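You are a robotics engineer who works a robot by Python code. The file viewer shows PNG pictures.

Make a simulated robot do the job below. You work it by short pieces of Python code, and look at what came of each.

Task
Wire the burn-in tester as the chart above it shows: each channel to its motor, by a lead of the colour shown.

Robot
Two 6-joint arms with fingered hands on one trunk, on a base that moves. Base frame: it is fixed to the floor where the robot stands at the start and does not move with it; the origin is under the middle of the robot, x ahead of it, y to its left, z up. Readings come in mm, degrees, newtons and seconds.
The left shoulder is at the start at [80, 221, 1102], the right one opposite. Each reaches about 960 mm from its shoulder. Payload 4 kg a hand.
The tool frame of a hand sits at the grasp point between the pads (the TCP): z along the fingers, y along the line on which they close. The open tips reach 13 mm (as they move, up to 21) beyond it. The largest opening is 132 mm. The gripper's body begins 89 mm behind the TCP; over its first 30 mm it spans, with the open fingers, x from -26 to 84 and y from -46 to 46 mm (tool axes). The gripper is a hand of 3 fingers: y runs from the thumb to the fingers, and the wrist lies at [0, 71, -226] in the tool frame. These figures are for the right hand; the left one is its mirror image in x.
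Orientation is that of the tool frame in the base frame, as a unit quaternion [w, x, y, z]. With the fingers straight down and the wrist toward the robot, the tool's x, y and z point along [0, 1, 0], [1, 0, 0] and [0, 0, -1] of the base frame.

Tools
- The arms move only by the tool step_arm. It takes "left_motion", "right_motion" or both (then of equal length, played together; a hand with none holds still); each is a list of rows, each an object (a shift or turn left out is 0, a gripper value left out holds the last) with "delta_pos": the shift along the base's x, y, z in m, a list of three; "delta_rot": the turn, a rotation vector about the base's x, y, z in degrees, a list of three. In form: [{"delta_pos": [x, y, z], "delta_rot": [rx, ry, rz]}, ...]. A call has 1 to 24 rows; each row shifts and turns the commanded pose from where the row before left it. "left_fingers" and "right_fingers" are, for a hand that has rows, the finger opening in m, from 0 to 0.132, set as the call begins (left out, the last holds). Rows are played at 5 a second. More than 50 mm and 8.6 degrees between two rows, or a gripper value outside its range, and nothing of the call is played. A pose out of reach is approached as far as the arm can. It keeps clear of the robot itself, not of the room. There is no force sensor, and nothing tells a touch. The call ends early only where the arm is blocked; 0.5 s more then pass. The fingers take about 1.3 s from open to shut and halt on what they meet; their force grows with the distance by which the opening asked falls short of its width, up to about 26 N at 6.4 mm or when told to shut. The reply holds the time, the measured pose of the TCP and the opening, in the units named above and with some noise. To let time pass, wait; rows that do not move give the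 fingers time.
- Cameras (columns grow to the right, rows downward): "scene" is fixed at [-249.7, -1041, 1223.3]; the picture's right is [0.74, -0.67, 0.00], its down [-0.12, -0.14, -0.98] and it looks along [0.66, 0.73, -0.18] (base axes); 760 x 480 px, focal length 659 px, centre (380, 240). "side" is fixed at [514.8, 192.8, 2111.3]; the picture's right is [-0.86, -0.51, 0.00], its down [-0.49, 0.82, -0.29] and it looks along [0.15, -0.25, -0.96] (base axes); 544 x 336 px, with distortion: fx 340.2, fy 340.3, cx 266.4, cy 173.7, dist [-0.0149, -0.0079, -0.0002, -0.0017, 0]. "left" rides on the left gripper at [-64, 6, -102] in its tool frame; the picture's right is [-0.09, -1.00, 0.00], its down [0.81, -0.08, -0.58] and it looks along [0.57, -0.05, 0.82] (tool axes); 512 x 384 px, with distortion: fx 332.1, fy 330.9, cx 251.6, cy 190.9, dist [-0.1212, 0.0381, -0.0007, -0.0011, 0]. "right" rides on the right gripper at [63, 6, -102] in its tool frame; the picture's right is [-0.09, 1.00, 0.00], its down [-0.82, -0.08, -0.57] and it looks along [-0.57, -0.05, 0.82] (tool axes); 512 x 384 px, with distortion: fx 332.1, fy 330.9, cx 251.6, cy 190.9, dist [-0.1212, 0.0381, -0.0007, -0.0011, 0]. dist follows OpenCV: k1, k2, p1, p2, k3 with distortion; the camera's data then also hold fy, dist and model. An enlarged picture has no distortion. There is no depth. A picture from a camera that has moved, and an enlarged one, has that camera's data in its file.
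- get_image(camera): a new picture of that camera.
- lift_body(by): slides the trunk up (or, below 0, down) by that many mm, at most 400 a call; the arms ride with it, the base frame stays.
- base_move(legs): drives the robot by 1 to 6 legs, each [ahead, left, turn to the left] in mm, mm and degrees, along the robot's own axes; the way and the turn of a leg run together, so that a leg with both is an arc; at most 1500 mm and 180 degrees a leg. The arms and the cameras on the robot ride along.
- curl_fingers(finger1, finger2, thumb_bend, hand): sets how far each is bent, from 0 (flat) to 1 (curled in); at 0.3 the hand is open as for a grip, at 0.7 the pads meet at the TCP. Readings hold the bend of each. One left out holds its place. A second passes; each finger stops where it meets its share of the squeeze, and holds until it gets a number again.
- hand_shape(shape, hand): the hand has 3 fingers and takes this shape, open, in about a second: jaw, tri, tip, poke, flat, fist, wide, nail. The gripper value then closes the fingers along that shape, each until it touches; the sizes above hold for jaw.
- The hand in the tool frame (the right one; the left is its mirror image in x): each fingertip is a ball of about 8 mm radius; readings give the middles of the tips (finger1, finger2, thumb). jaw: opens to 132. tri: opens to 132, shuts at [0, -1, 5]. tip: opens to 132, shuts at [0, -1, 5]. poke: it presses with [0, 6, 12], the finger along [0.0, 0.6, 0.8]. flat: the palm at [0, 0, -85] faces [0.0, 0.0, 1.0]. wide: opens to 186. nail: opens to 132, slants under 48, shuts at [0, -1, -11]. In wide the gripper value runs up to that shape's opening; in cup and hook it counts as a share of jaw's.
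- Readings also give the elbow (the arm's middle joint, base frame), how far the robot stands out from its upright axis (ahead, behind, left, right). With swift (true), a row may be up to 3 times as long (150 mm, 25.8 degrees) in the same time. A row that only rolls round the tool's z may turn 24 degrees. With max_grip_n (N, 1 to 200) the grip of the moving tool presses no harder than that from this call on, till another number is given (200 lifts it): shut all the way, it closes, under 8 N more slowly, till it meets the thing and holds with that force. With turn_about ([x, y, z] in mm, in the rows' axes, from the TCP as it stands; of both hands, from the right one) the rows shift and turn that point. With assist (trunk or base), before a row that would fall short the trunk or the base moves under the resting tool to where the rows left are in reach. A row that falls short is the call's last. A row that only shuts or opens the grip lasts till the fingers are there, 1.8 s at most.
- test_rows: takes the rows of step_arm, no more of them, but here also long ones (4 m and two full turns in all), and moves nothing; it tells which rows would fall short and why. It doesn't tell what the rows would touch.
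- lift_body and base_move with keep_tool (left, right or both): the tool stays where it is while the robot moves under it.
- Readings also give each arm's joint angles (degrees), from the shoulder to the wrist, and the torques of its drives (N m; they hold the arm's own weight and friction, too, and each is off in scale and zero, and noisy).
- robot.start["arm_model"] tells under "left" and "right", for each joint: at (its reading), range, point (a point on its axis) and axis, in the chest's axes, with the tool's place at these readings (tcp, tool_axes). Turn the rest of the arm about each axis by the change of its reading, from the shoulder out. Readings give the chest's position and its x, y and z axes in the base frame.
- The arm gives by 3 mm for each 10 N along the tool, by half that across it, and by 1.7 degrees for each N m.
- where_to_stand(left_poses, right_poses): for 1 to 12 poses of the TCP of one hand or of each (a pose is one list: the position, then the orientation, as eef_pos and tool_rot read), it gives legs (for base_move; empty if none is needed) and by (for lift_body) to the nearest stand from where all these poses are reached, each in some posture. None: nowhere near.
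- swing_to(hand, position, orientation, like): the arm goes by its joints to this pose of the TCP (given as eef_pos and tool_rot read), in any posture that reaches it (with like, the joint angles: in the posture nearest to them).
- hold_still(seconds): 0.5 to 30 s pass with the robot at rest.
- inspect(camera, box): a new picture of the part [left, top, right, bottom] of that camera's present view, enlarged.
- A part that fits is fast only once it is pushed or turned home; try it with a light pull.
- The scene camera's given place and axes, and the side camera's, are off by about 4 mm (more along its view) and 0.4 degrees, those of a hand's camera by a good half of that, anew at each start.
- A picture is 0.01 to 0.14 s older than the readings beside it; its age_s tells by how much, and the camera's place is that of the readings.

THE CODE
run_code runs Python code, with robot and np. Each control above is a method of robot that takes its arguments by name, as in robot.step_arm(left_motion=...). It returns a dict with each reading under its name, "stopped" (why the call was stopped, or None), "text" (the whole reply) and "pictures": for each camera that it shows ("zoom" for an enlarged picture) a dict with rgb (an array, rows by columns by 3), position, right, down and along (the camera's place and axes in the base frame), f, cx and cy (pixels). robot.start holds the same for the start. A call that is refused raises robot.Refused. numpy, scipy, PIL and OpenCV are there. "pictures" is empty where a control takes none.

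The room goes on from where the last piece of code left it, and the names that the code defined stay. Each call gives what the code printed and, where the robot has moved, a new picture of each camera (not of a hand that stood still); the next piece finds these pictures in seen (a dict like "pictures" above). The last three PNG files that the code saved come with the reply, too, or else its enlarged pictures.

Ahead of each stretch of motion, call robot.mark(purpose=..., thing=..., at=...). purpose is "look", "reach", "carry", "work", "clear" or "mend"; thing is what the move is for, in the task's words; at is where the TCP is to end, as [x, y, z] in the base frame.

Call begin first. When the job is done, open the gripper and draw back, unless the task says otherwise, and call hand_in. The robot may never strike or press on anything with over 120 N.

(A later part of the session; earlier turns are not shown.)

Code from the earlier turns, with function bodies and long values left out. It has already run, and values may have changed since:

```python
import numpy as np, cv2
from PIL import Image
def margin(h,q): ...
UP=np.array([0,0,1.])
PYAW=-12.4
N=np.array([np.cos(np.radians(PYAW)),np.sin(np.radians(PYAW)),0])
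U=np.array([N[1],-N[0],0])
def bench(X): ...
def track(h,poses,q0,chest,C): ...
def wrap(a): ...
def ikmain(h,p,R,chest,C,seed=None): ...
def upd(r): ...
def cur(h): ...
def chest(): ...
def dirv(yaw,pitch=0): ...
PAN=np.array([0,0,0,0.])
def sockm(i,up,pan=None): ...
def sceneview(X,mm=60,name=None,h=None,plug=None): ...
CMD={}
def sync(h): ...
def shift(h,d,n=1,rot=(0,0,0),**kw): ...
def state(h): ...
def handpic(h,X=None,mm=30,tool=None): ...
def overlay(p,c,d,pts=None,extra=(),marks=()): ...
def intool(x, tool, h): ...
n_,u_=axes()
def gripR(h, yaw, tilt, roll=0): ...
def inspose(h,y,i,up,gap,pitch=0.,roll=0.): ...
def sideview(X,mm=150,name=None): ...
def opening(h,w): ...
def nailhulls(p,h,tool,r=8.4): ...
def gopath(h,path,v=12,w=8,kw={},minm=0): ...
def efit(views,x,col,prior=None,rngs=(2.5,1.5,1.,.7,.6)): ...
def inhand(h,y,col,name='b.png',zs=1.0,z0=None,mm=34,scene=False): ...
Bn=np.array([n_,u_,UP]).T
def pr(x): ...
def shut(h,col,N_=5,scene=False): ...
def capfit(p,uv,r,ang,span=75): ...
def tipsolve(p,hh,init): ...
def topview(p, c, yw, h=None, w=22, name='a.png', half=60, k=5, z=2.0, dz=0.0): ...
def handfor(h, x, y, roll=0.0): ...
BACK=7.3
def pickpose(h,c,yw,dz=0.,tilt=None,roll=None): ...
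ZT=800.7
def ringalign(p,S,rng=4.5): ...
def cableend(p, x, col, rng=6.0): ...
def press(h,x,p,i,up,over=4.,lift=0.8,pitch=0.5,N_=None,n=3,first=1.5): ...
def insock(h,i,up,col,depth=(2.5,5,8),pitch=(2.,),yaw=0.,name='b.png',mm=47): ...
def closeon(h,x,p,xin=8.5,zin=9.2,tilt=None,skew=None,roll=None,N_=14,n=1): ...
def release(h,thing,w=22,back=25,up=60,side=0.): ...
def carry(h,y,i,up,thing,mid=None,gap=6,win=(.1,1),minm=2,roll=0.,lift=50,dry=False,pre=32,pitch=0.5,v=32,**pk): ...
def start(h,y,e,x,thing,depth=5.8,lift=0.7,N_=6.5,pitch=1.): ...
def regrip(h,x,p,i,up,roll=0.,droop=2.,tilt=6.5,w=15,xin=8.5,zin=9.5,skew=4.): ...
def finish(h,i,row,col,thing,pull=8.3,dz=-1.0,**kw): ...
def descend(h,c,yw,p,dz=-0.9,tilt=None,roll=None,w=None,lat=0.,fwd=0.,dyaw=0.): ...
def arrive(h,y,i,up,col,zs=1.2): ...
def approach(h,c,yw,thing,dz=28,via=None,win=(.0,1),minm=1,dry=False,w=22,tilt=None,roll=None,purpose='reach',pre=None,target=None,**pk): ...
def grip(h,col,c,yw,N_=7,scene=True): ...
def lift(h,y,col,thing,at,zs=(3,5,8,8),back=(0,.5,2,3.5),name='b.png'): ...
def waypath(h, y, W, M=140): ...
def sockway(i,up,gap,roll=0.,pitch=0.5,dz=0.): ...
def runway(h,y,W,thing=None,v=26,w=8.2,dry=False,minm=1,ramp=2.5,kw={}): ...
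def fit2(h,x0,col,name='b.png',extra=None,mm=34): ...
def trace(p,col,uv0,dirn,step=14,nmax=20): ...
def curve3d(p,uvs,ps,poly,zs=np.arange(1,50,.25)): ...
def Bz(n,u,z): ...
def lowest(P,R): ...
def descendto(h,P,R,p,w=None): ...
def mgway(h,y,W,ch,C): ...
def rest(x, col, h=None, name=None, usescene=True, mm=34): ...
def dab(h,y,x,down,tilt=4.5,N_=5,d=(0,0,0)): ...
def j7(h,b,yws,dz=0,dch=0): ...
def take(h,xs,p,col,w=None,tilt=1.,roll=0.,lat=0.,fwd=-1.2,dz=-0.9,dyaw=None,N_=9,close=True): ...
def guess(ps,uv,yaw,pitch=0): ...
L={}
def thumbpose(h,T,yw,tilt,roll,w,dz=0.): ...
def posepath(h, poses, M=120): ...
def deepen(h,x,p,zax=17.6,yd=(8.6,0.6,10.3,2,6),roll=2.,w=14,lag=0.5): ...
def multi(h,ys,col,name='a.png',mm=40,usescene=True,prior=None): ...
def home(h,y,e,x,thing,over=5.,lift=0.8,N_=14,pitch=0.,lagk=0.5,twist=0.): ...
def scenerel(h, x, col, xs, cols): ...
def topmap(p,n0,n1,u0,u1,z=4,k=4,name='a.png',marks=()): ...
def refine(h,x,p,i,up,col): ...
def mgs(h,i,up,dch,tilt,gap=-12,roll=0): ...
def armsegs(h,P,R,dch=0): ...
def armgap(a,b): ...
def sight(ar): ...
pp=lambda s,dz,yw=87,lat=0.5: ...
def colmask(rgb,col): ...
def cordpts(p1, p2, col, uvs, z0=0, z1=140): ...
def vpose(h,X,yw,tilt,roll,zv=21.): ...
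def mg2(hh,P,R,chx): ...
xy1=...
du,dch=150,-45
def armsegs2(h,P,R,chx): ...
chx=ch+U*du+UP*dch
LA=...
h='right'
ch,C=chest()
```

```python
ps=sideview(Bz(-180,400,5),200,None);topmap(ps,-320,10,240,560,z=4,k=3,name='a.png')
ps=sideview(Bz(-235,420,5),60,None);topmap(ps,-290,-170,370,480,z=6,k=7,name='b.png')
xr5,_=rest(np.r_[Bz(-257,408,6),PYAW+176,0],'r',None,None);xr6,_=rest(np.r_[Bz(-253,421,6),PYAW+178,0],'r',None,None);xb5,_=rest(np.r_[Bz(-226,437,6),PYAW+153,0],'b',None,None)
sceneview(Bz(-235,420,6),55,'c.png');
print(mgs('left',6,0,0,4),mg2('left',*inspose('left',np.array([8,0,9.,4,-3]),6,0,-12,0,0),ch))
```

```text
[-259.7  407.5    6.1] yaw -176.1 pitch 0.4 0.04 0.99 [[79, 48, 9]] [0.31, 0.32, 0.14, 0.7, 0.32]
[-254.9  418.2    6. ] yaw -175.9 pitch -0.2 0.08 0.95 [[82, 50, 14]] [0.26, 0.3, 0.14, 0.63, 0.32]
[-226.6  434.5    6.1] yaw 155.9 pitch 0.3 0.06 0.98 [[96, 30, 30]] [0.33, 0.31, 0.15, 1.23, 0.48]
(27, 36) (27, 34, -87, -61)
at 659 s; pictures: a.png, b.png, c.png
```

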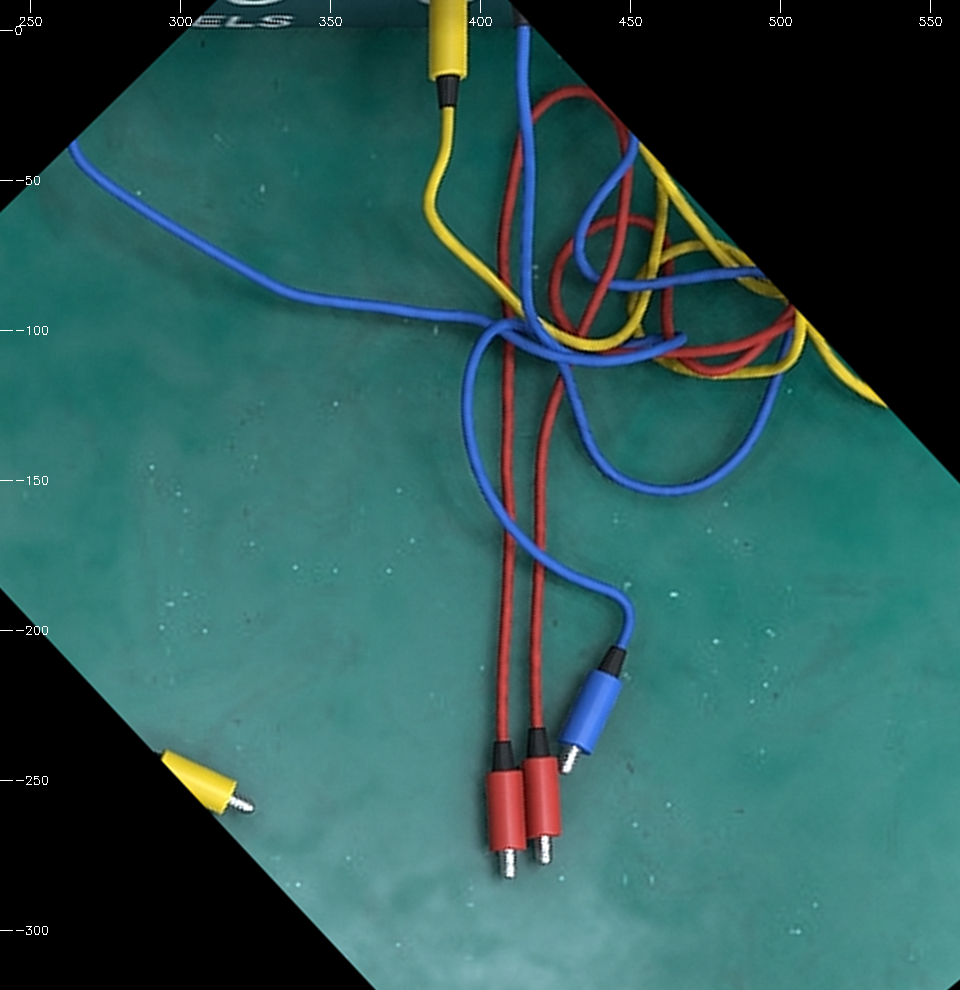

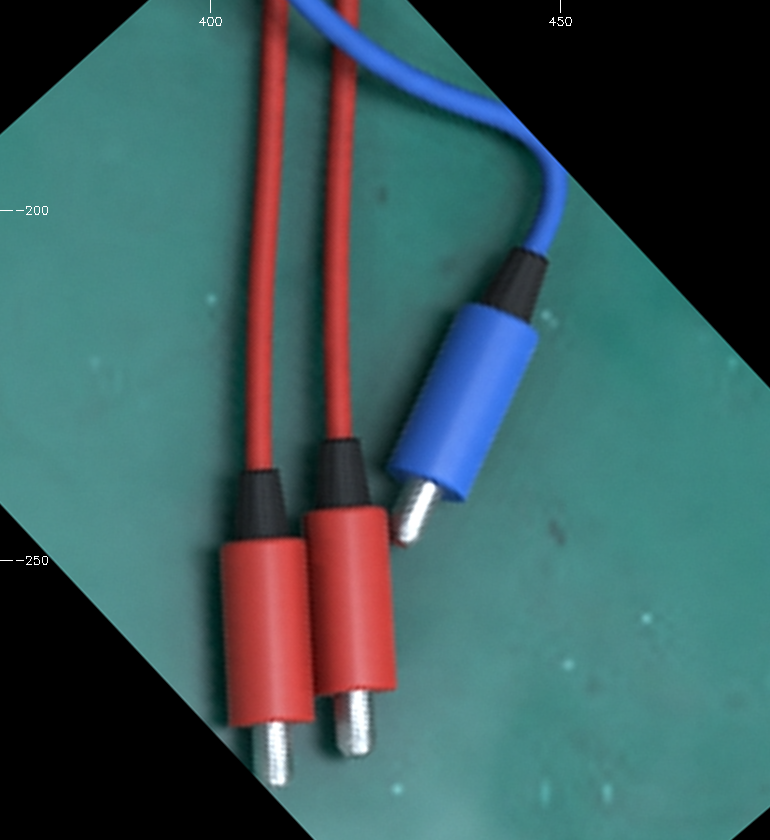

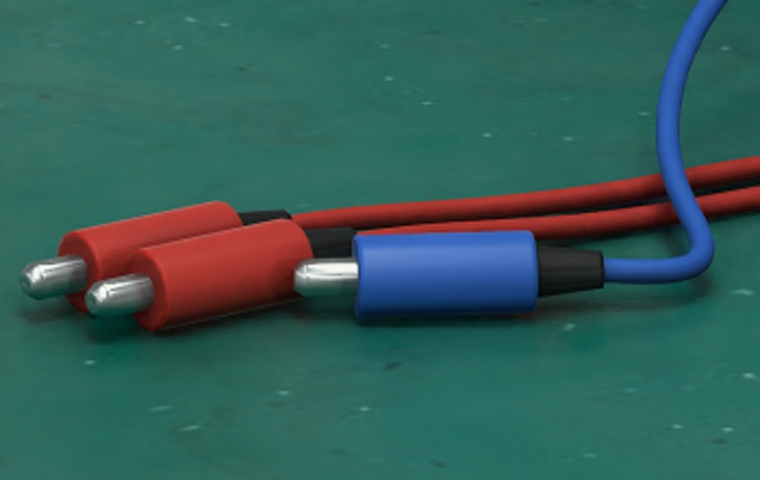

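```python
h='left'
ps=sceneview(Bz(-130,350,40),260,'a.png')
pt=sideview(Bz(-150,380,10),190,'b.png')
pp=sceneview(Bz(-215,420,6),80,'c.png')
print(xr5,xr6,xb5,xy1,PYAW,PAN)
```

```text
[ 543.8 -157.4  806.8  171.5    0.4] [ 546.3 -168.9  806.7  171.7   -0.2] [ 570.4 -190.9  806.8  143.5    0.3] [ 579.2  -53.6  806.9 -126.4   -1.3] -12.4 [ 1.7  4.7  2.6 -0.1]
at 659 s; pictures: a.png, b.png, c.png
```

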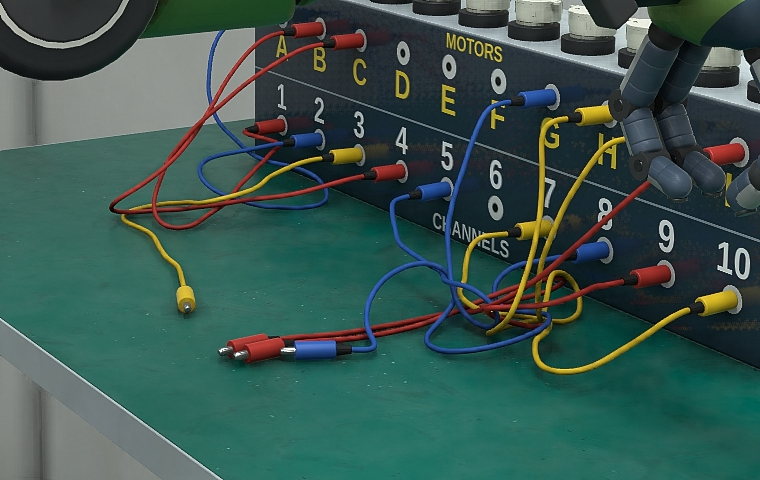

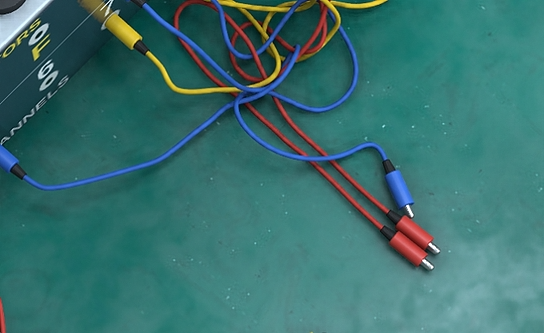

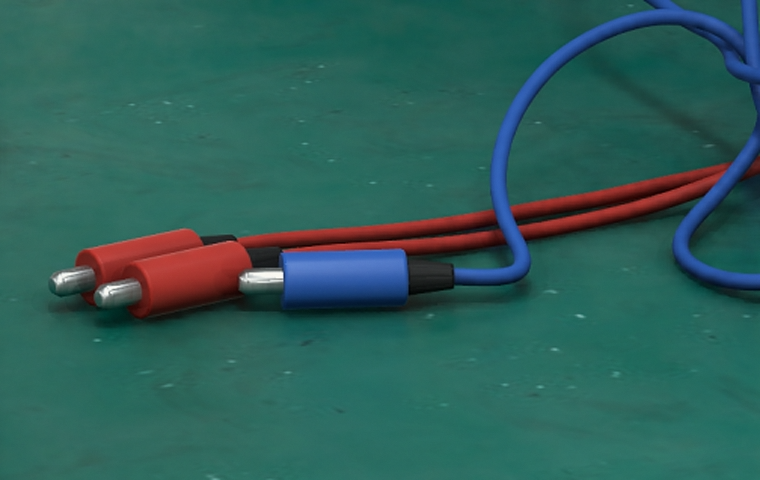

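```python
h='left'
ch,C=chest()
xr5,_=rest(xr5,'r');xr6,_=rest(xr6,'r')
tg=thumbpose(h,(-231,413),184,1,1,20,dz=30)
print(bench(tg[0]))
via=[Bz(-260,60,165),Bz(-290,300,150),Bz(-235,395,100)]
approach(h,None,None,'red lead for channel 6',dz=25,via=via,target=tg,dry=True,win=(0,.92))
print(BACK)
pt=sideview(Bz(-225,410,5),70);topmap(pt,-290,-150,350,480,z=5,k=5,name='a.png')
```

```text
[-259.7  407.5    6.1] yaw -176.1 pitch 0.4 0.03 0.99 [[79, 46, 9]] [0.31, 0.32, 0.14, 0.7, 0.32]
[-254.8  418.1    6. ] yaw -175.9 pitch -0.2 0.08 0.97 [[82, 50, 12]] [0.26, 0.3, 0.13, 0.62, 0.32]
[-232.6  393.5   30.5]
margins [ 72.5  30.   16.1 128.3  41.7  53.6] |J6|min 71.0 elbow z 1086.0 hand low 64 panel 143 q end [-29.4  -1.1  92.1  34.3 -71.2 118.3]
[[-201.0, -30.0, 142.0], [-226.0, 28.0, 149.0], [-242.0, 101.0, 150.0], [-252.0, 178.0, 145.0], [-254.0, 251.0, 133.0], [-250.0, 312.0, 114.0], [-243.0, 357.0, 90.0], [-237.0, 385.0, 62.0], [-233.0, 393.0, 30.0]] 32
7.3
at 659 s; pictures: a.png
```

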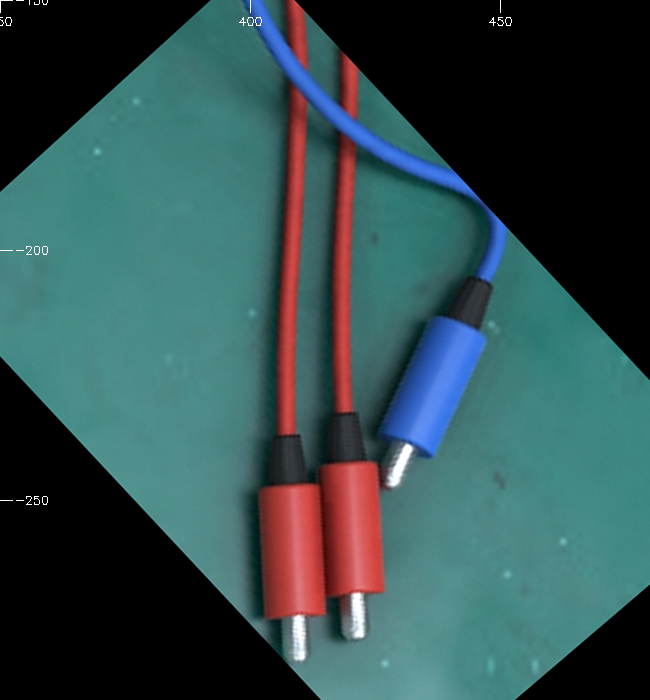

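```python
approach(h,None,None,'red lead for channel 6',dz=28,via=via,target=tg,win=(0,.92),w=20)
x5,p=rest(xr5,'r',h,None,usescene=False)
x6,p6=rest(xr6,'r',h,None,usescene=False)
p=handpic(h,X=Bz(-240,405,5),mm=55)
Image.fromarray(p['rgb']).save('b.png')
topmap(p,-290,-190,360,460,z=5,k=5,name='a.png',marks=[(-231,413,8)])
print(bench(p['tool'][0]),bench(CMD[h][0]))
```

```text
margins [ 72.5  30.   16.1 128.3  41.7  53.6] |J6|min 71.0 elbow z 1086.0 hand low 64 panel 143 q end [-29.4  -1.1  92.1  34.3 -71.2 118.3]
t 666.7 tcp [-233.   392.5   26.6] meas-cmd [-0.4 -1.  -1.2] [-0.1  0.3 -0.1] w 19.5 tips [[-12.2, 17.3, -10.0], [11.8, 18.1, -10.9], [0.6, -19.5, -12.0]] tq [-1.   6.7  5.1  0.5  0.5 -0.1]
[-257.9  406.1    6.1] yaw -176.6 pitch -0.3 0.06 0.98 [[98, 21, 54]] [0.15, 0.04, 0.17, 0.21, 0.49]
[-253.4  417.6    6.1] yaw -176.4 pitch -0.4 0.07 0.97 [[39, 23, 36]] [0.15, 0.07, 0.19, 0.27, 0.61]
[-233.5  393.7   29.1] [-232.6  393.5   30.5]
at 667 s; pictures: scene, left, side, b.png, a.png
```

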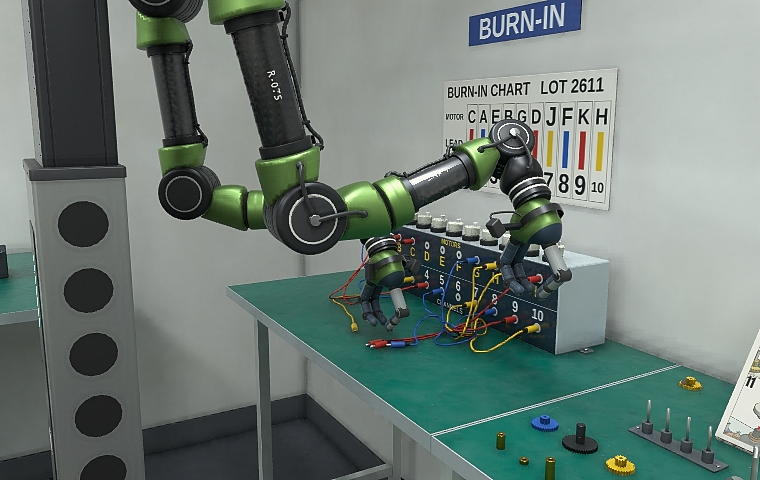

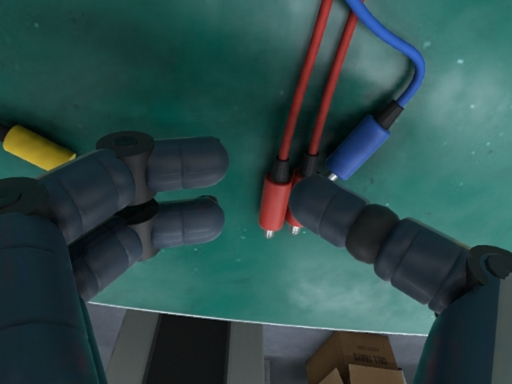

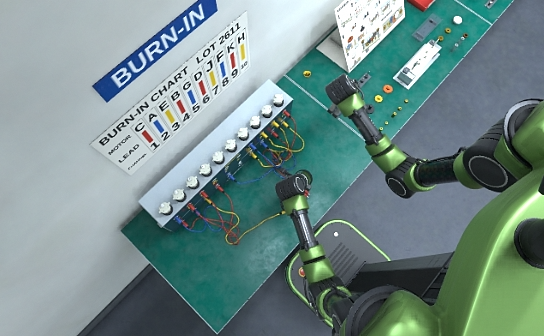

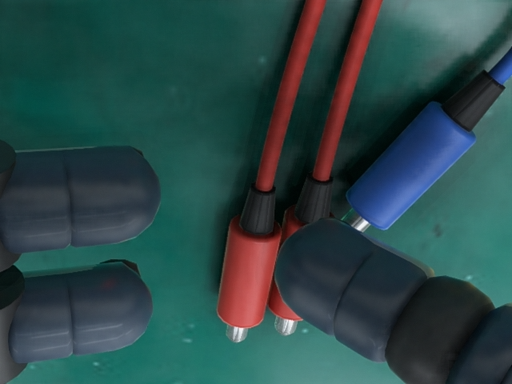

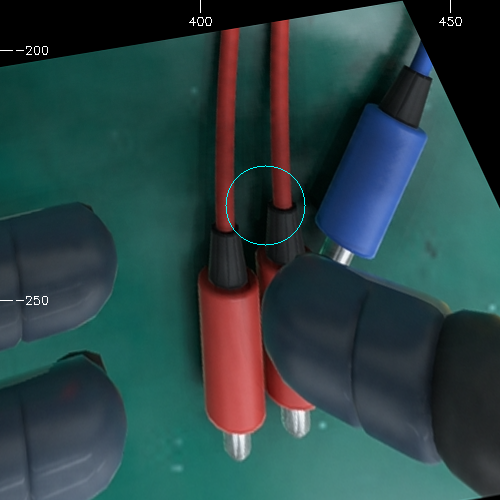

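```python
Pt,Rt=p['tool'];Pc,Rc=cur(h);CMD[h]=(np.r_[Pt[:2],(Pt[2]+Pc[2])/2],Rt)
poses=[thumbpose(h,T,184,1,1,20,dz=d) for T,d in [((-229.5,411.5),14),((-229.5,411.3),6),((-231,408),3),((-235,404.5),1),((-242,402),0),((-249,400),0)]]
path=posepath(h,poses)
robot.mark(purpose='reach',thing='red lead for channel 6',at=poses[-1][0].round().tolist())
gopath(h,path,v=5.5)
p=handpic(h,X=Bz(-250,392,5),mm=50)
Image.fromarray(p['rgb']).save('b.png')
topmap(p,-290,-190,350,450,z=6,k=5,name='a.png')
ps=sceneview(Bz(-245,400,6),55,'c.png')
```

```text
margins [ 77.6  62.   55.9 128.5  44.5  54.4] |J6|min 67.0 elbow z 1086.0 hand low 34 panel 142 q end [-29.2  -4.   90.1  35.4 -67.3 115.2]
t 669.3 tcp [-249.7  381.5   -1.2] meas-cmd [0.9 1.1 1. ] [ 0.2 -0.  -0.1] w 20.4 tips [[-12.2, 17.3, -10.0], [11.8, 18.1, -10.9], [0.6, -19.5, -12.0]] tq [-1.6  3.8  4.2  0.3 -0.   0.1]
at 669 s; pictures: scene, left, side, b.png, a.png, c.png
```

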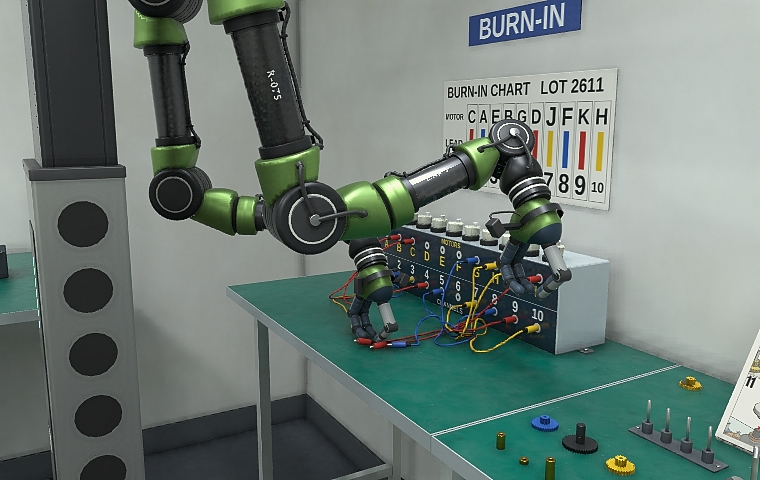

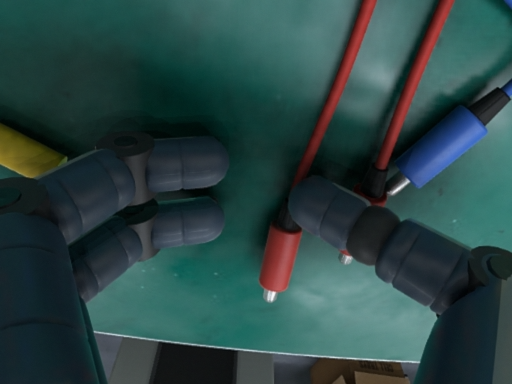

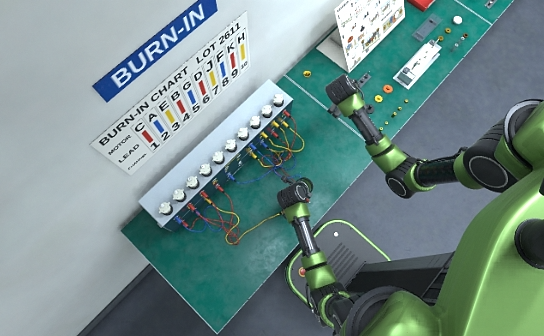

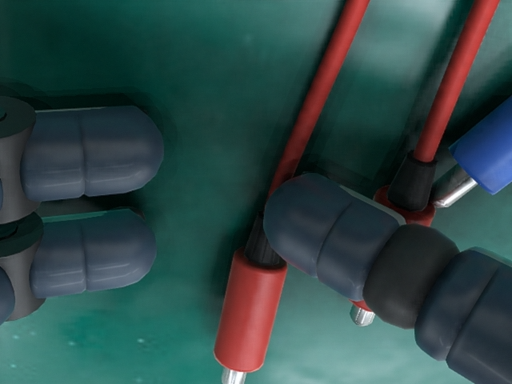

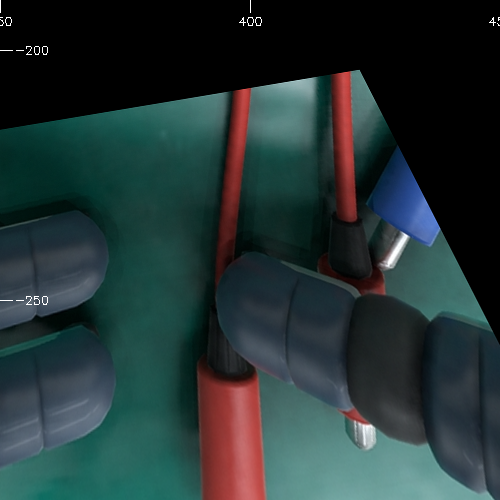

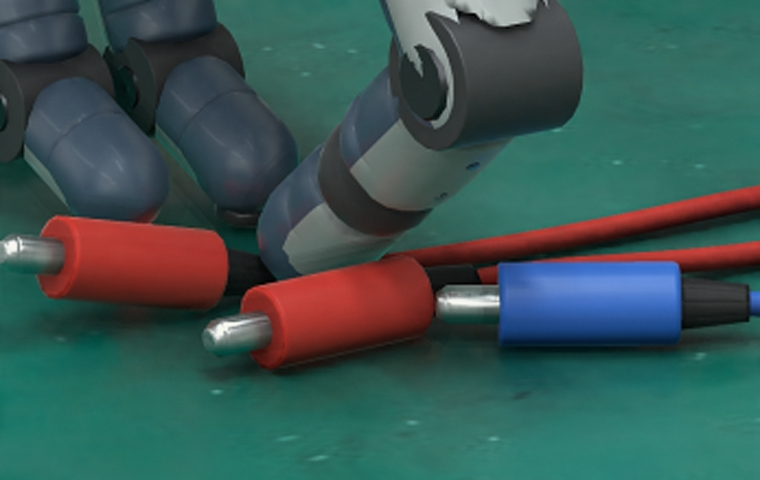

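```python
X=Bz(-277,396,8)
ph=handpic(h,X=X,mm=36);ps=sceneview(X,40)
best=None
for pt in (4,9,13):
    x0=np.r_[Bz(-277,396,6+12.3*np.sin(np.radians(pt))),PYAW+186,pt]
    try: xx,E,q=efit([(ph,nailhulls(ph,h,ph['tool']))],x0,'r',prior=lambda x:[(x[2]-ZT-(6*np.cos(np.radians(x[4]))+12.3*abs(np.sin(np.radians(x[4])))))/0.12],rngs=(3,2,1.3,.9,.6))
    except ValueError: continue
    print(bench(xx[:3]),wrap(xx[3]-PYAW),xx[4],q['inl'],q['n'])
    if best is None or sum(q['n'][0])*q['inl']>best[0]: best=(sum(q['n'][0])*q['inl'],xx,E)
x5=best[1];print(intool(x5,ph['tool'],h))
Image.fromarray(overlay(ph,x5[:3],dirv(x5[3],x5[4]),best[2][0])).save('a.png')
xr6,_=rest(xr6,'r');xb5,_=rest(xb5,'b')
pt=sceneview(Bz(-160,410,10),130,'b.png')
```

```text
[-276.8  395.5   11.1] -179.6897725048238 12.165966808106058 0.98 [[138, 25, 22]]
[-276.8  395.5   11.1] -179.70879858423064 12.224808121465168 0.98 [[138, 25, 23]]
[-276.8  395.5   11.1] -179.7017248977658 12.192944181388565 0.98 [[138, 25, 22]]
[27.1 11.6 10.5 -3.7 11.3]
[-257.9  420.9    6.1] yaw -176.4 pitch -0.5 0.09 0.92 [[142, 46, 18]] [0.26, 0.29, 0.14, 0.58, 0.32]
[-225.   435.9    6. ] yaw 151.3 pitch 0.0 0.06 0.9 [[109, 46, 31]] [0.31, 0.29, 0.14, 1.09, 0.41]
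at 669 s; pictures: a.png, b.png
```

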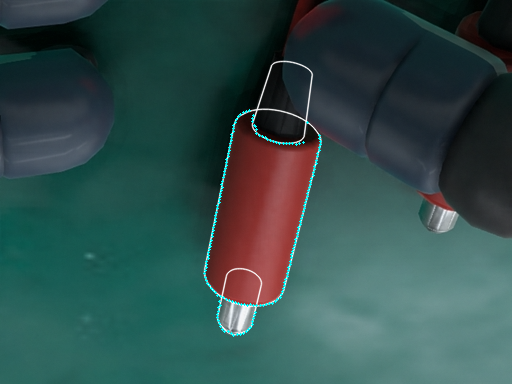

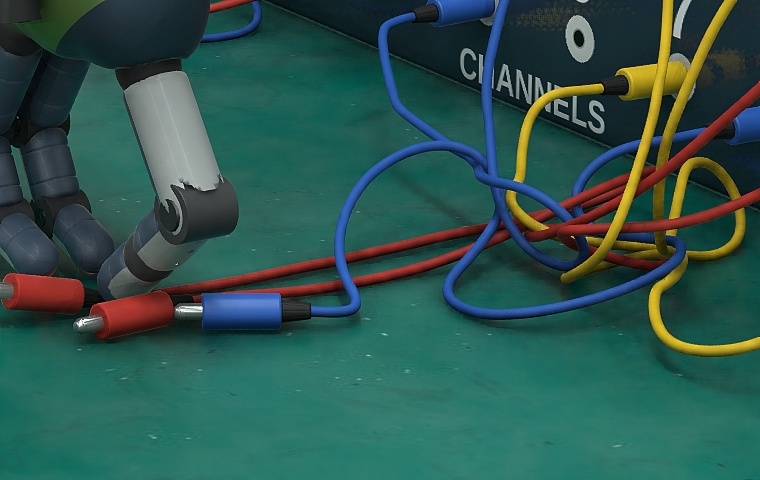

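```python
poses=[thumbpose(h,T,184,1,1,20,dz=d) for T,d in [((-248,394),0),((-247,389),0.3),((-247,388.5),5),((-251,393),12)]]+[pickpose(h,Bz(-274,386,6),PYAW+184,15,1,1)]
path=posepath(h,poses)
robot.mark(purpose='reach',thing='red lead for channel 6',at=(poses[-1][0]-15*UP).round().tolist())
gopath(h,path,v=7)
p=handpic(h,X=Bz(-268,392,5),mm=50)
Image.fromarray(p['rgb']).save('b.png')
topmap(p,-305,-205,345,445,z=6,k=5,name='a.png')
ps=sceneview(Bz(-262,395,6),55,'c.png')
```

```text
margins [ 75.9  60.1  52.5 128.1  45.5  53.6] |J6|min 67.0 elbow z 1086.0 hand low 34 panel 159 q end [-31.1  -5.9  94.5  34.3 -68.2 118.4]
t 671.3 tcp [-267.4  384.9   12.1] meas-cmd [-0.6 -0.2 -0.7] [ 0.3 -0.  -0.1] w 19.9 tips [[-12.2, 17.3, -10.0], [11.8, 18.1, -10.9], [0.6, -19.5, -12.0]] tq [-1.6  5.3  5.3  0.4  0.3  0.1]
at 671 s; pictures: scene, left, side, b.png, a.png, c.png
```

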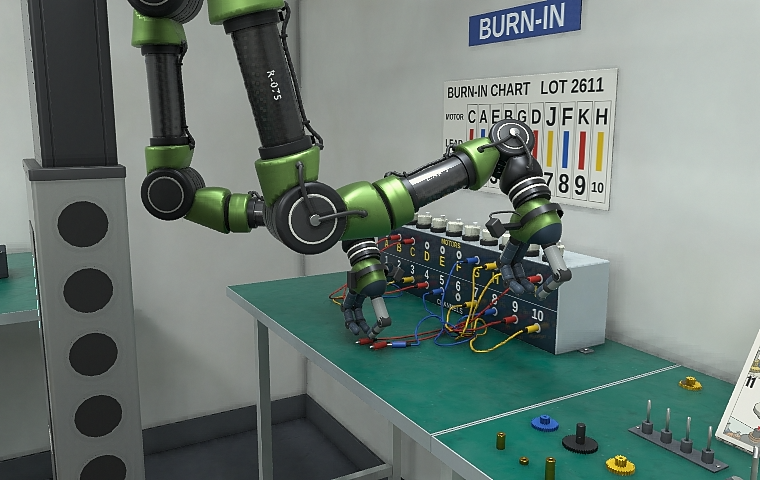

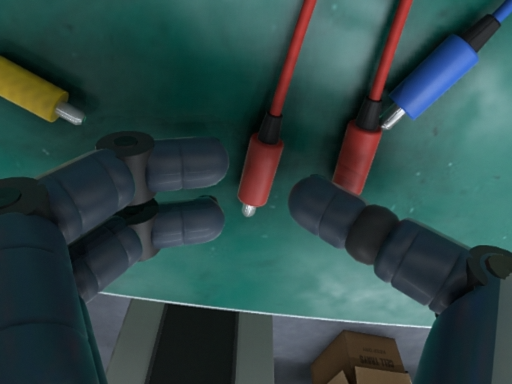

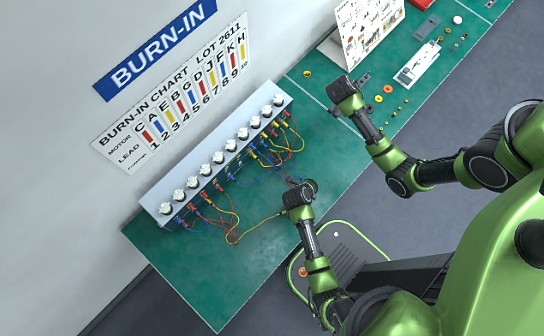

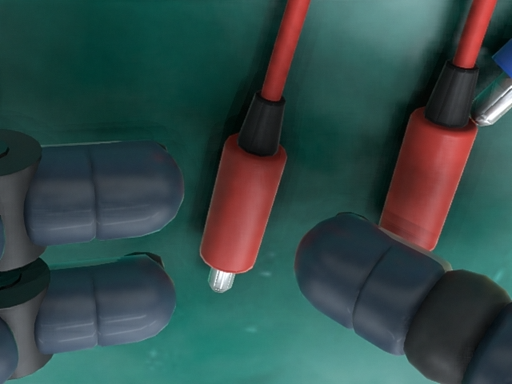

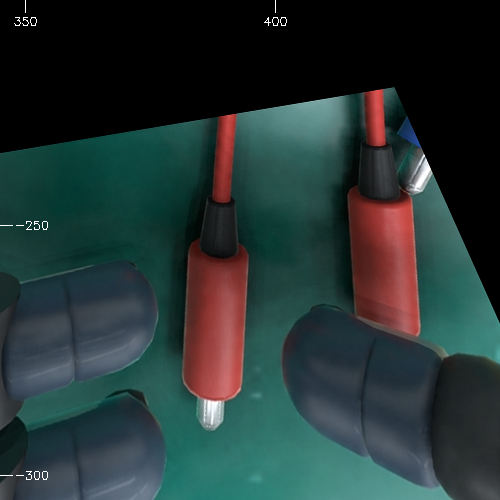

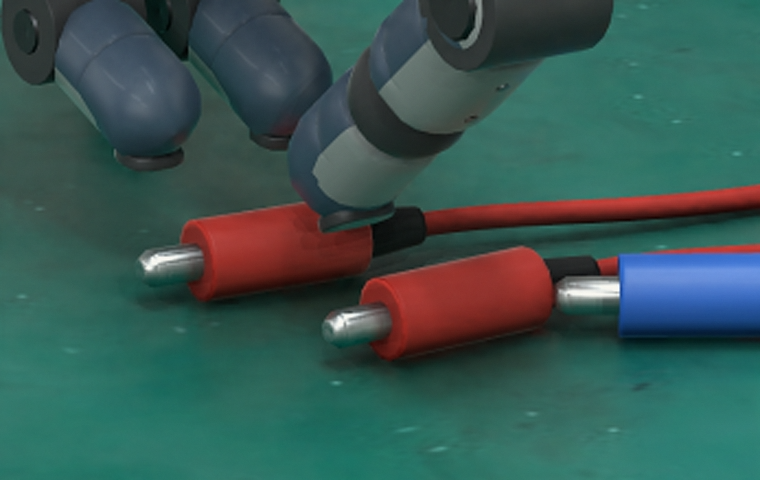

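```python
x5,p=rest(np.r_[Bz(-269,388,6),PYAW+178,0],'r',h,None,usescene=False)
x6,_=rest(xr6,'r',h,None,usescene=False)
y,x,p=take(h,x5,p,'r',w=17,tilt=1,roll=0.5,lat=-2.0,dz=-1.1,fwd=-0.6,N_=7)
```

```text
[-267.8  388.     6.1] yaw 177.1 pitch -0.4 0.06 1.0 [[142, 24, 58]] [0.13, 0.03, 0.18, 0.19, 0.55]
[-256.5  421.4    6.3] yaw -176.0 pitch -1.3 0.05 0.98 [[122, 0, 51]] [0.22, 0.07, 0.24, 0.48, 1.04]
margins [ 75.8  60.6  52.8 126.1  41.5  54.6] |J6|min 68.0 elbow z 1086.0 hand low 34 panel 170 q end [-29.7  -3.2  88.9  37.9 -71.8 107.6]
t 672.5 tcp [-258.   385.3   -0.7] meas-cmd [ 1.8 -1.   2.7] [ 0.3 -0.2  0.3] w 16.3 tips [[-11.7, 15.6, -10.0], [11.8, 16.7, -11.1], [-0.8, -17.2, -12.4]] tq [ 0.3  5.2  4.   0.2  0.5 -0.1]
[-266.3  388.2    6. ] yaw 177.1 pitch -0.2 0.07 0.98 [[138, 18, 55]] [0.15, 0.04, 0.17, 0.2, 0.48]
before [ 7.7  1.1  8.3  1.8 -1. ]
t 673.7 tcp [-259.   385.3   -2.8] meas-cmd [ 0.8 -1.   0.6] [ 0.3 -0.   0.2] w 6.4 tips [[-11.5, 10.5, -11.1], [12.2, 11.1, -10.5], [0.3, -10.5, -12.6]] tq [-1.4  4.1  4.6  0.3 -0.   0.2]
in hand [ 8.4  0.7  9.2  3.8 -1.1] {'med': 0.06, 'inl': 1.0, 'n': [[64, 18, 31]], 'sd': [0.56, 0.11, 0.62, 0.24, 0.65]} world [-267.   386.7    5.9] pitch -0.3
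at 674 s; pictures: scene, left, side, c.png, a.png
```

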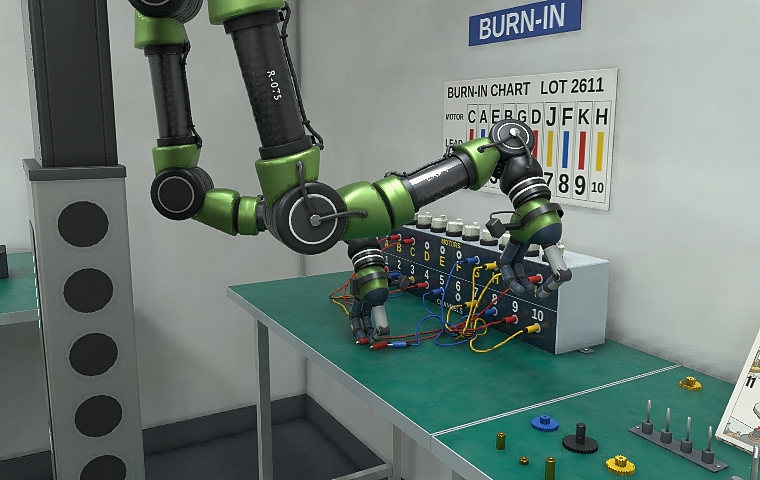

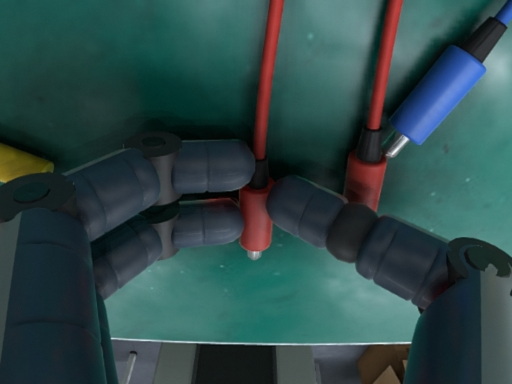

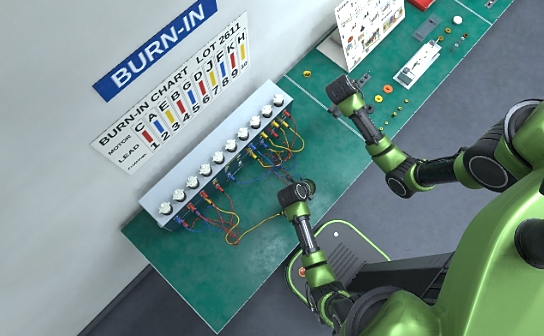

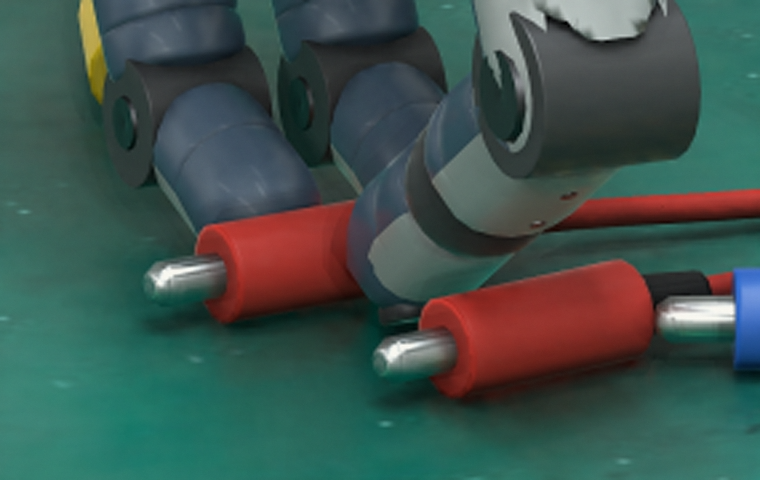

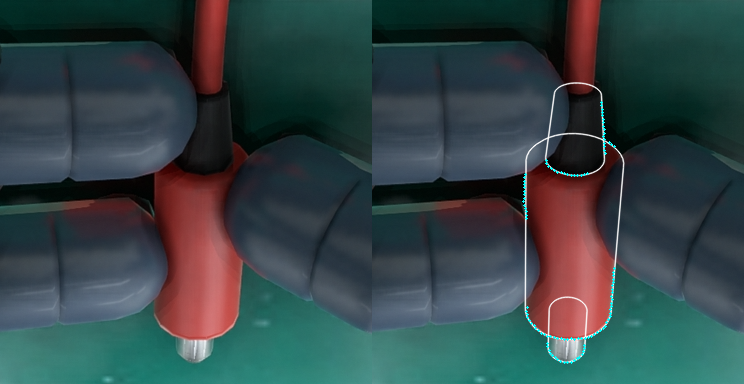

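```python
y[2]=8.7
W=[[-265.5,387,14,177.5,0,0.5],[-262,395,23,178.5,0,1],[-258,410,25,181,0,1.5],[-256.3,421.4,23.5,182,0,1.5]]
runway(h,y,W,'red lead for channel 6',v=10,ramp=1.5)
y,x,p=inhand(h,y,'r',name=None,z0=8.3)
ps=sceneview(x6[:3]+8*UP,40)
x6s,_=rest(xr6,'r')
print('lying in tool',intool(x6,p['tool'],h),'held',y)
a=overlay(p,x6[:3],dirv(x6[3],x6[4]));b=overlay(ps,x[:3],dirv(x[3],x[4]))
Image.fromarray(np.hstack([p['rgb'][:,70:-70],a[:,70:-70]])).save('a.png');Image.fromarray(b).save('b.png')
```

```text
margins [ 74.5  62.8  56.  124.7  40.7  58.6] |J6|min 69.0 elbow z 1086.0 hand low 34 panel 158 q end [-32.5  -0.5  88.8  38.2 -69.4 113.4]
t 675.6 tcp [-248.3  419.3   13.4] meas-cmd [-0.2 -1.9 -1.2] [ 0.  -0.2  0.2] w 6.1 tips [[-11.5, 10.5, -11.1], [11.0, 11.8, -10.2], [0.3, -10.5, -12.6]] tq [-1.6  6.2  5.5  0.5  0.4  0. ]
held True
in hand [ 8.5  0.7  8.5  4.3 -1.7] {'med': 0.07, 'inl': 0.97, 'n': [[66, 18, 29]], 'sd': [0.54, 0.07, 0.59, 0.26, 0.64]} world [-256.   420.1   22.7] pitch -0.7
[-258.   420.5    6. ] yaw -176.1 pitch 0.1 0.09 0.91 [[144, 50, 15]] [0.3, 0.31, 0.14, 0.59, 0.31]
lying in tool [ 8.7  1.6 -7.8  5.7 -2.3] held [ 8.5  0.7  8.5  4.3 -1.7]
at 676 s; pictures: scene, left, side, a.png, b.png
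```

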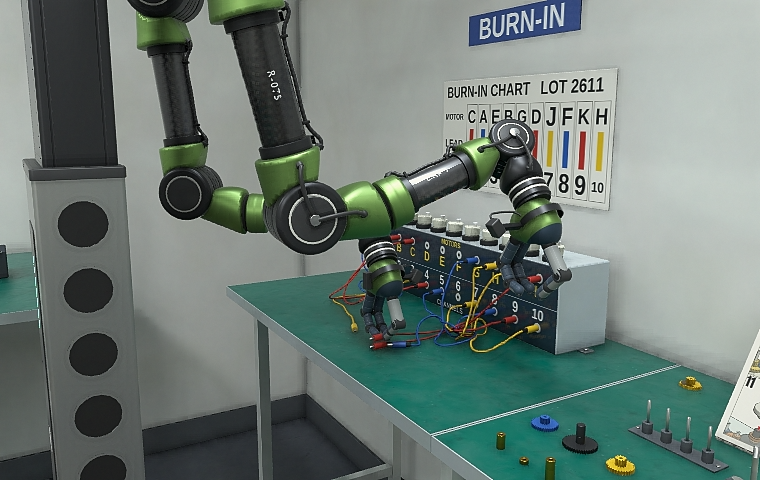

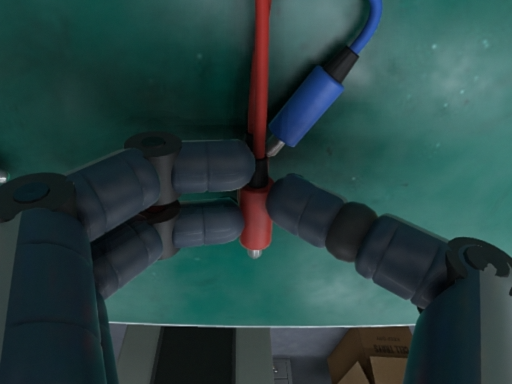

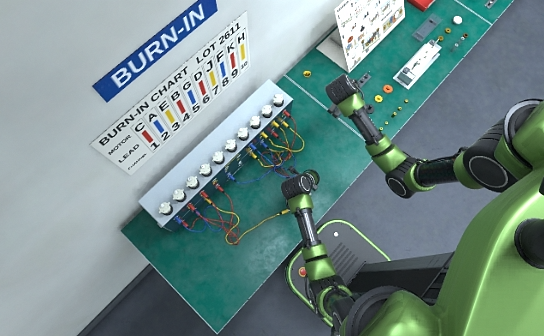

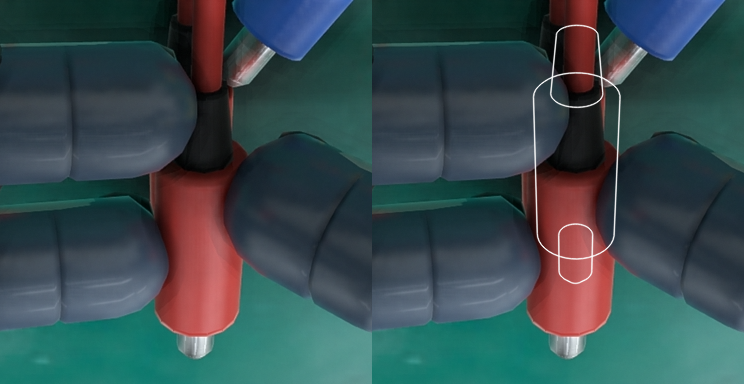

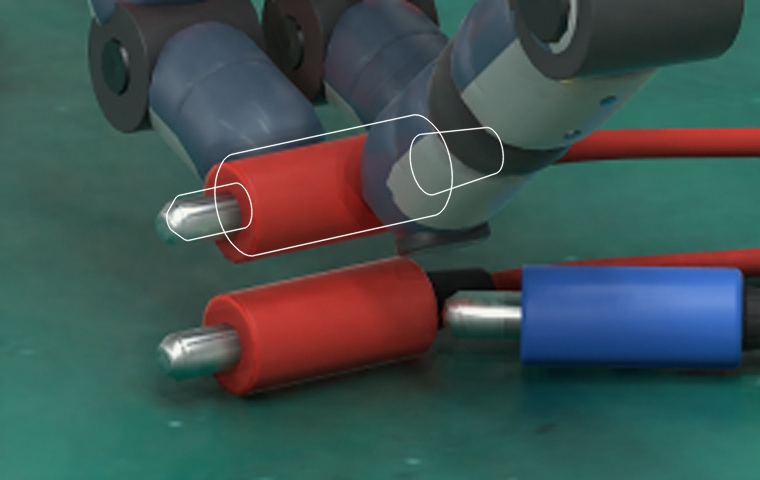

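```python
Pt=p['tool'][0];print(bench(Pt),bench(CMD[h][0]))
d=(Pt-CMD[h][0])@Bn
shift(h,Bn@np.array([d[0]-0.3,d[1]-0.8,-4.6]),2);state(h)
y,x,p=inhand(h,y,'r',name=None,z0=8.5)
ps=sceneview(x6[:3]+8*UP,40)
x6b=np.r_[x6[:3]-1.9*u_,x6[3],0];x6b[2]=ZT+6
a=overlay(p,x6b[:3],dirv(x6b[3],x6b[4]))
Image.fromarray(np.hstack([p['rgb'][:,70:-70],a[:,70:-70]])).save('a.png');Image.fromarray(ps['rgb']).save('b.png')
print('lying in tool',intool(x6b,p['tool'],h),'held',y)
```

```text
[-247.6  419.9   16.7] [-248.1  421.2   17.3]
t 677.2 tcp [-248.5  418.7    9.8] meas-cmd [-0.6 -0.3 -0.2] [ 0.  -0.2  0.3] w 6.1 tips [[-11.5, 10.5, -11.1], [11.0, 11.8, -10.2], [0.3, -10.5, -12.6]] tq [-1.6  7.5  5.1  0.4  0.4  0.1]
in hand [ 8.5  0.8  8.4  3.9 -1.5] {'med': 0.06, 'inl': 0.96, 'n': [[65, 18, 30]], 'sd': [0.57, 0.08, 0.61, 0.23, 0.64]} world [-256.4  419.5   18.2] pitch -0.7
lying in tool [ 8.4  0.5 -3.8  5.6 -0.8] held [ 8.5  0.8  8.4  3.9 -1.5]
at 677 s; pictures: scene, left, side, a.png, b.png
```

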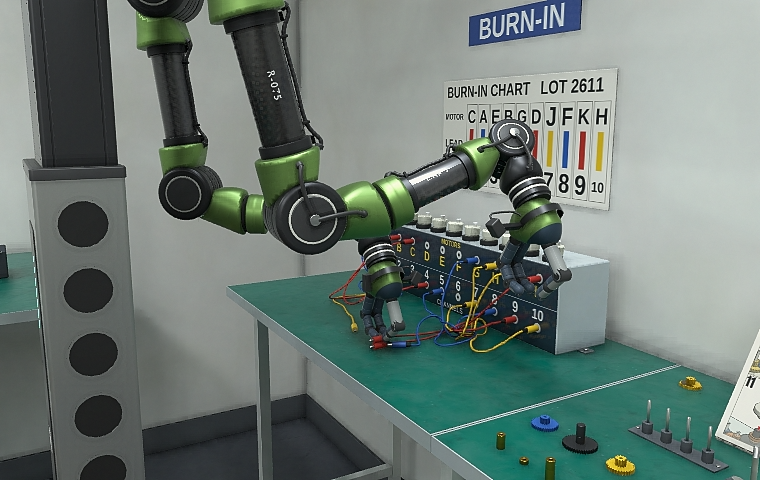

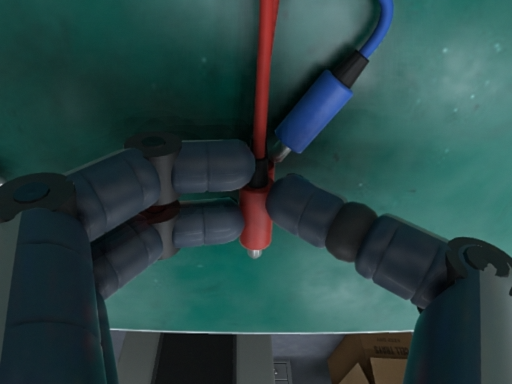

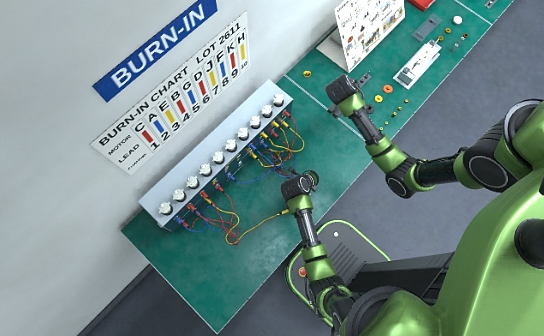

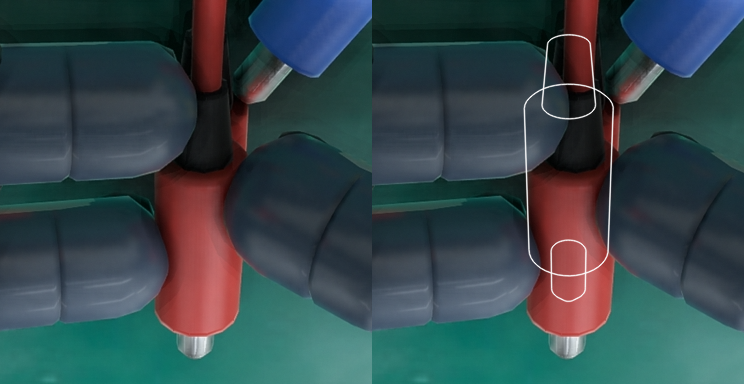

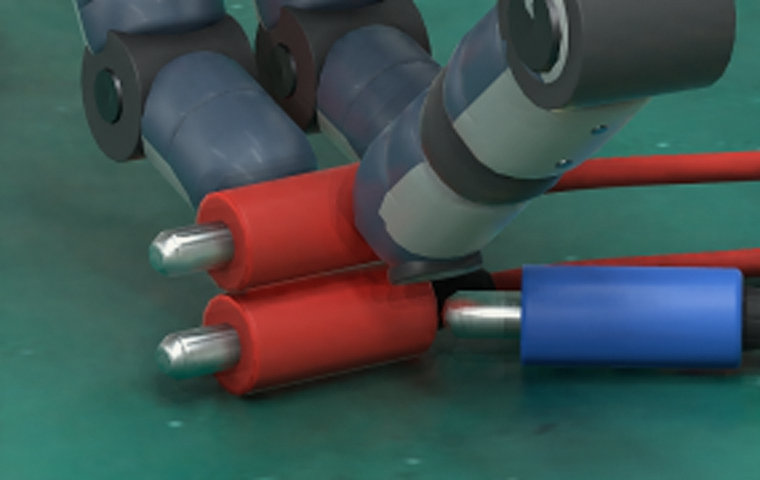

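```python
robot.mark(purpose='reach',thing='red lead for channel 6',at=(CMD[h][0]-2.5*UP).round().tolist())
x[:3]+=0.4*u_
x2=deepen(h,x,p,zax=18,yd=(8.9,0.6,10.4,3.5,2.5),w=12,lag=0.3)
y,x,p=multi(h,[[8.9,0.6,10.3,3.5,-2.5],[7,0.6,10.3,3.5,-2.5]],'r',name='a.png')
```

```text
shift [ 0.   0.7 -3.1] [-0.2  1.8  0.4] target tcp z 7.2
t 678.6 tcp [-246.6  418.7    6. ] meas-cmd [ 1.3 -1.  -0.9] [ 0.2 -0.1  0.4] w 12.0 tips [[-11.7, 13.6, -10.5], [12.7, 14.1, -11.4], [-0.1, -16.3, -12.2]] tq [-0.7  7.   5.2  0.5  0.2 -0.1]
[-256.1  419.2   17.7] yaw -173.9 pitch 0.6 0.05 0.98 [[130, 19, 55], [0, 16, 0]] in hand [10.6  0.1 10.   7.1 -2.1]
at 679 s; pictures: scene, left, side, a.png
```

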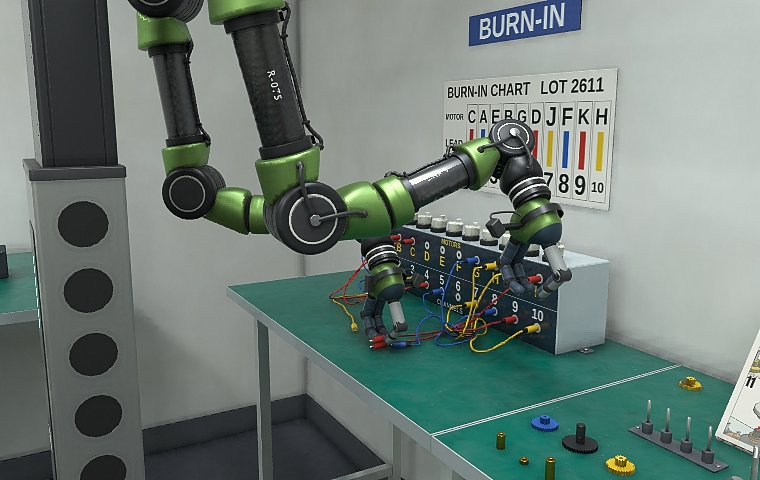

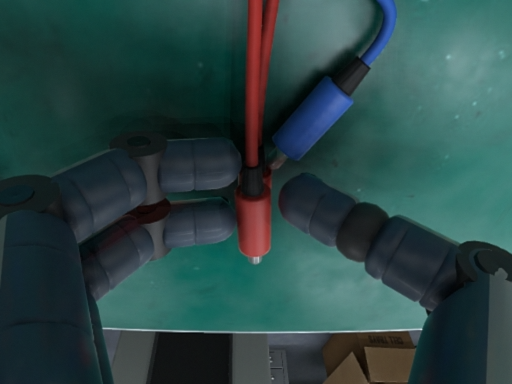

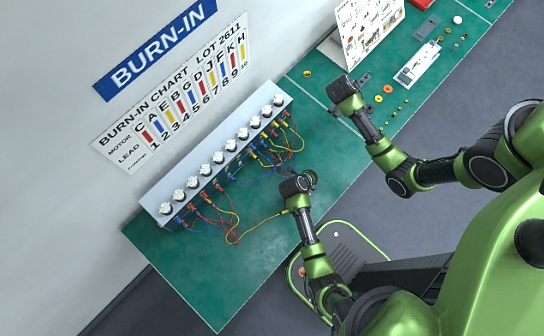

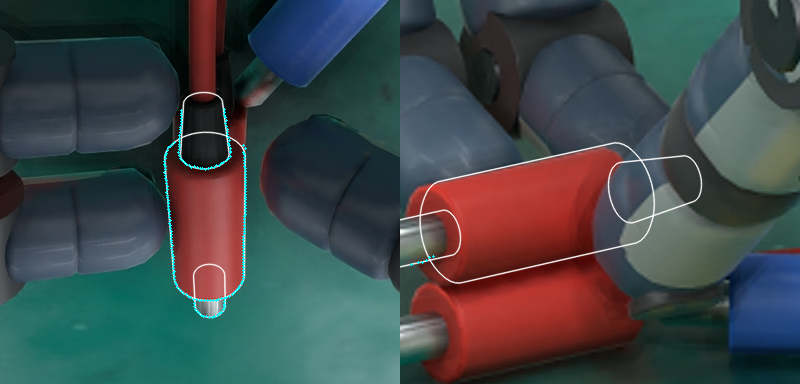

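```python
shift(h,Bn@np.array([-1.9,0.,-0.2]),1,rot=UP*1.5);shift(h,[0,0,0],1,max_grip_n=13,**opening(h,0));state(h)
y,x,p=inhand(h,[8.8,0.6,10.4,4,-2.3],'r',name='a.png',z0=10.4)
ps=sceneview(x[:3],35,'b.png')
```

```text
t 680.4 tcp [-250.4  419.4    6.5] meas-cmd [-0.6 -0.4 -0.2] [0.3 0.2 0.5] w 5.0 tips [[-12.0, 11.3, -9.8], [11.3, 11.5, -10.1], [0.0, -11.1, -11.9]] tq [-1.   6.9  5.1  0.5  0.3  0. ]
in hand [ 8.3  0.6 10.1  4.9 -2.4] {'med': 0.05, 'inl': 0.97, 'n': [[68, 18, 34]], 'sd': [0.55, 0.06, 0.54, 0.21, 0.63]} world [-257.5  420.    16.6] pitch 0.6
at 680 s; pictures: scene, left, side, a.png, b.png
```

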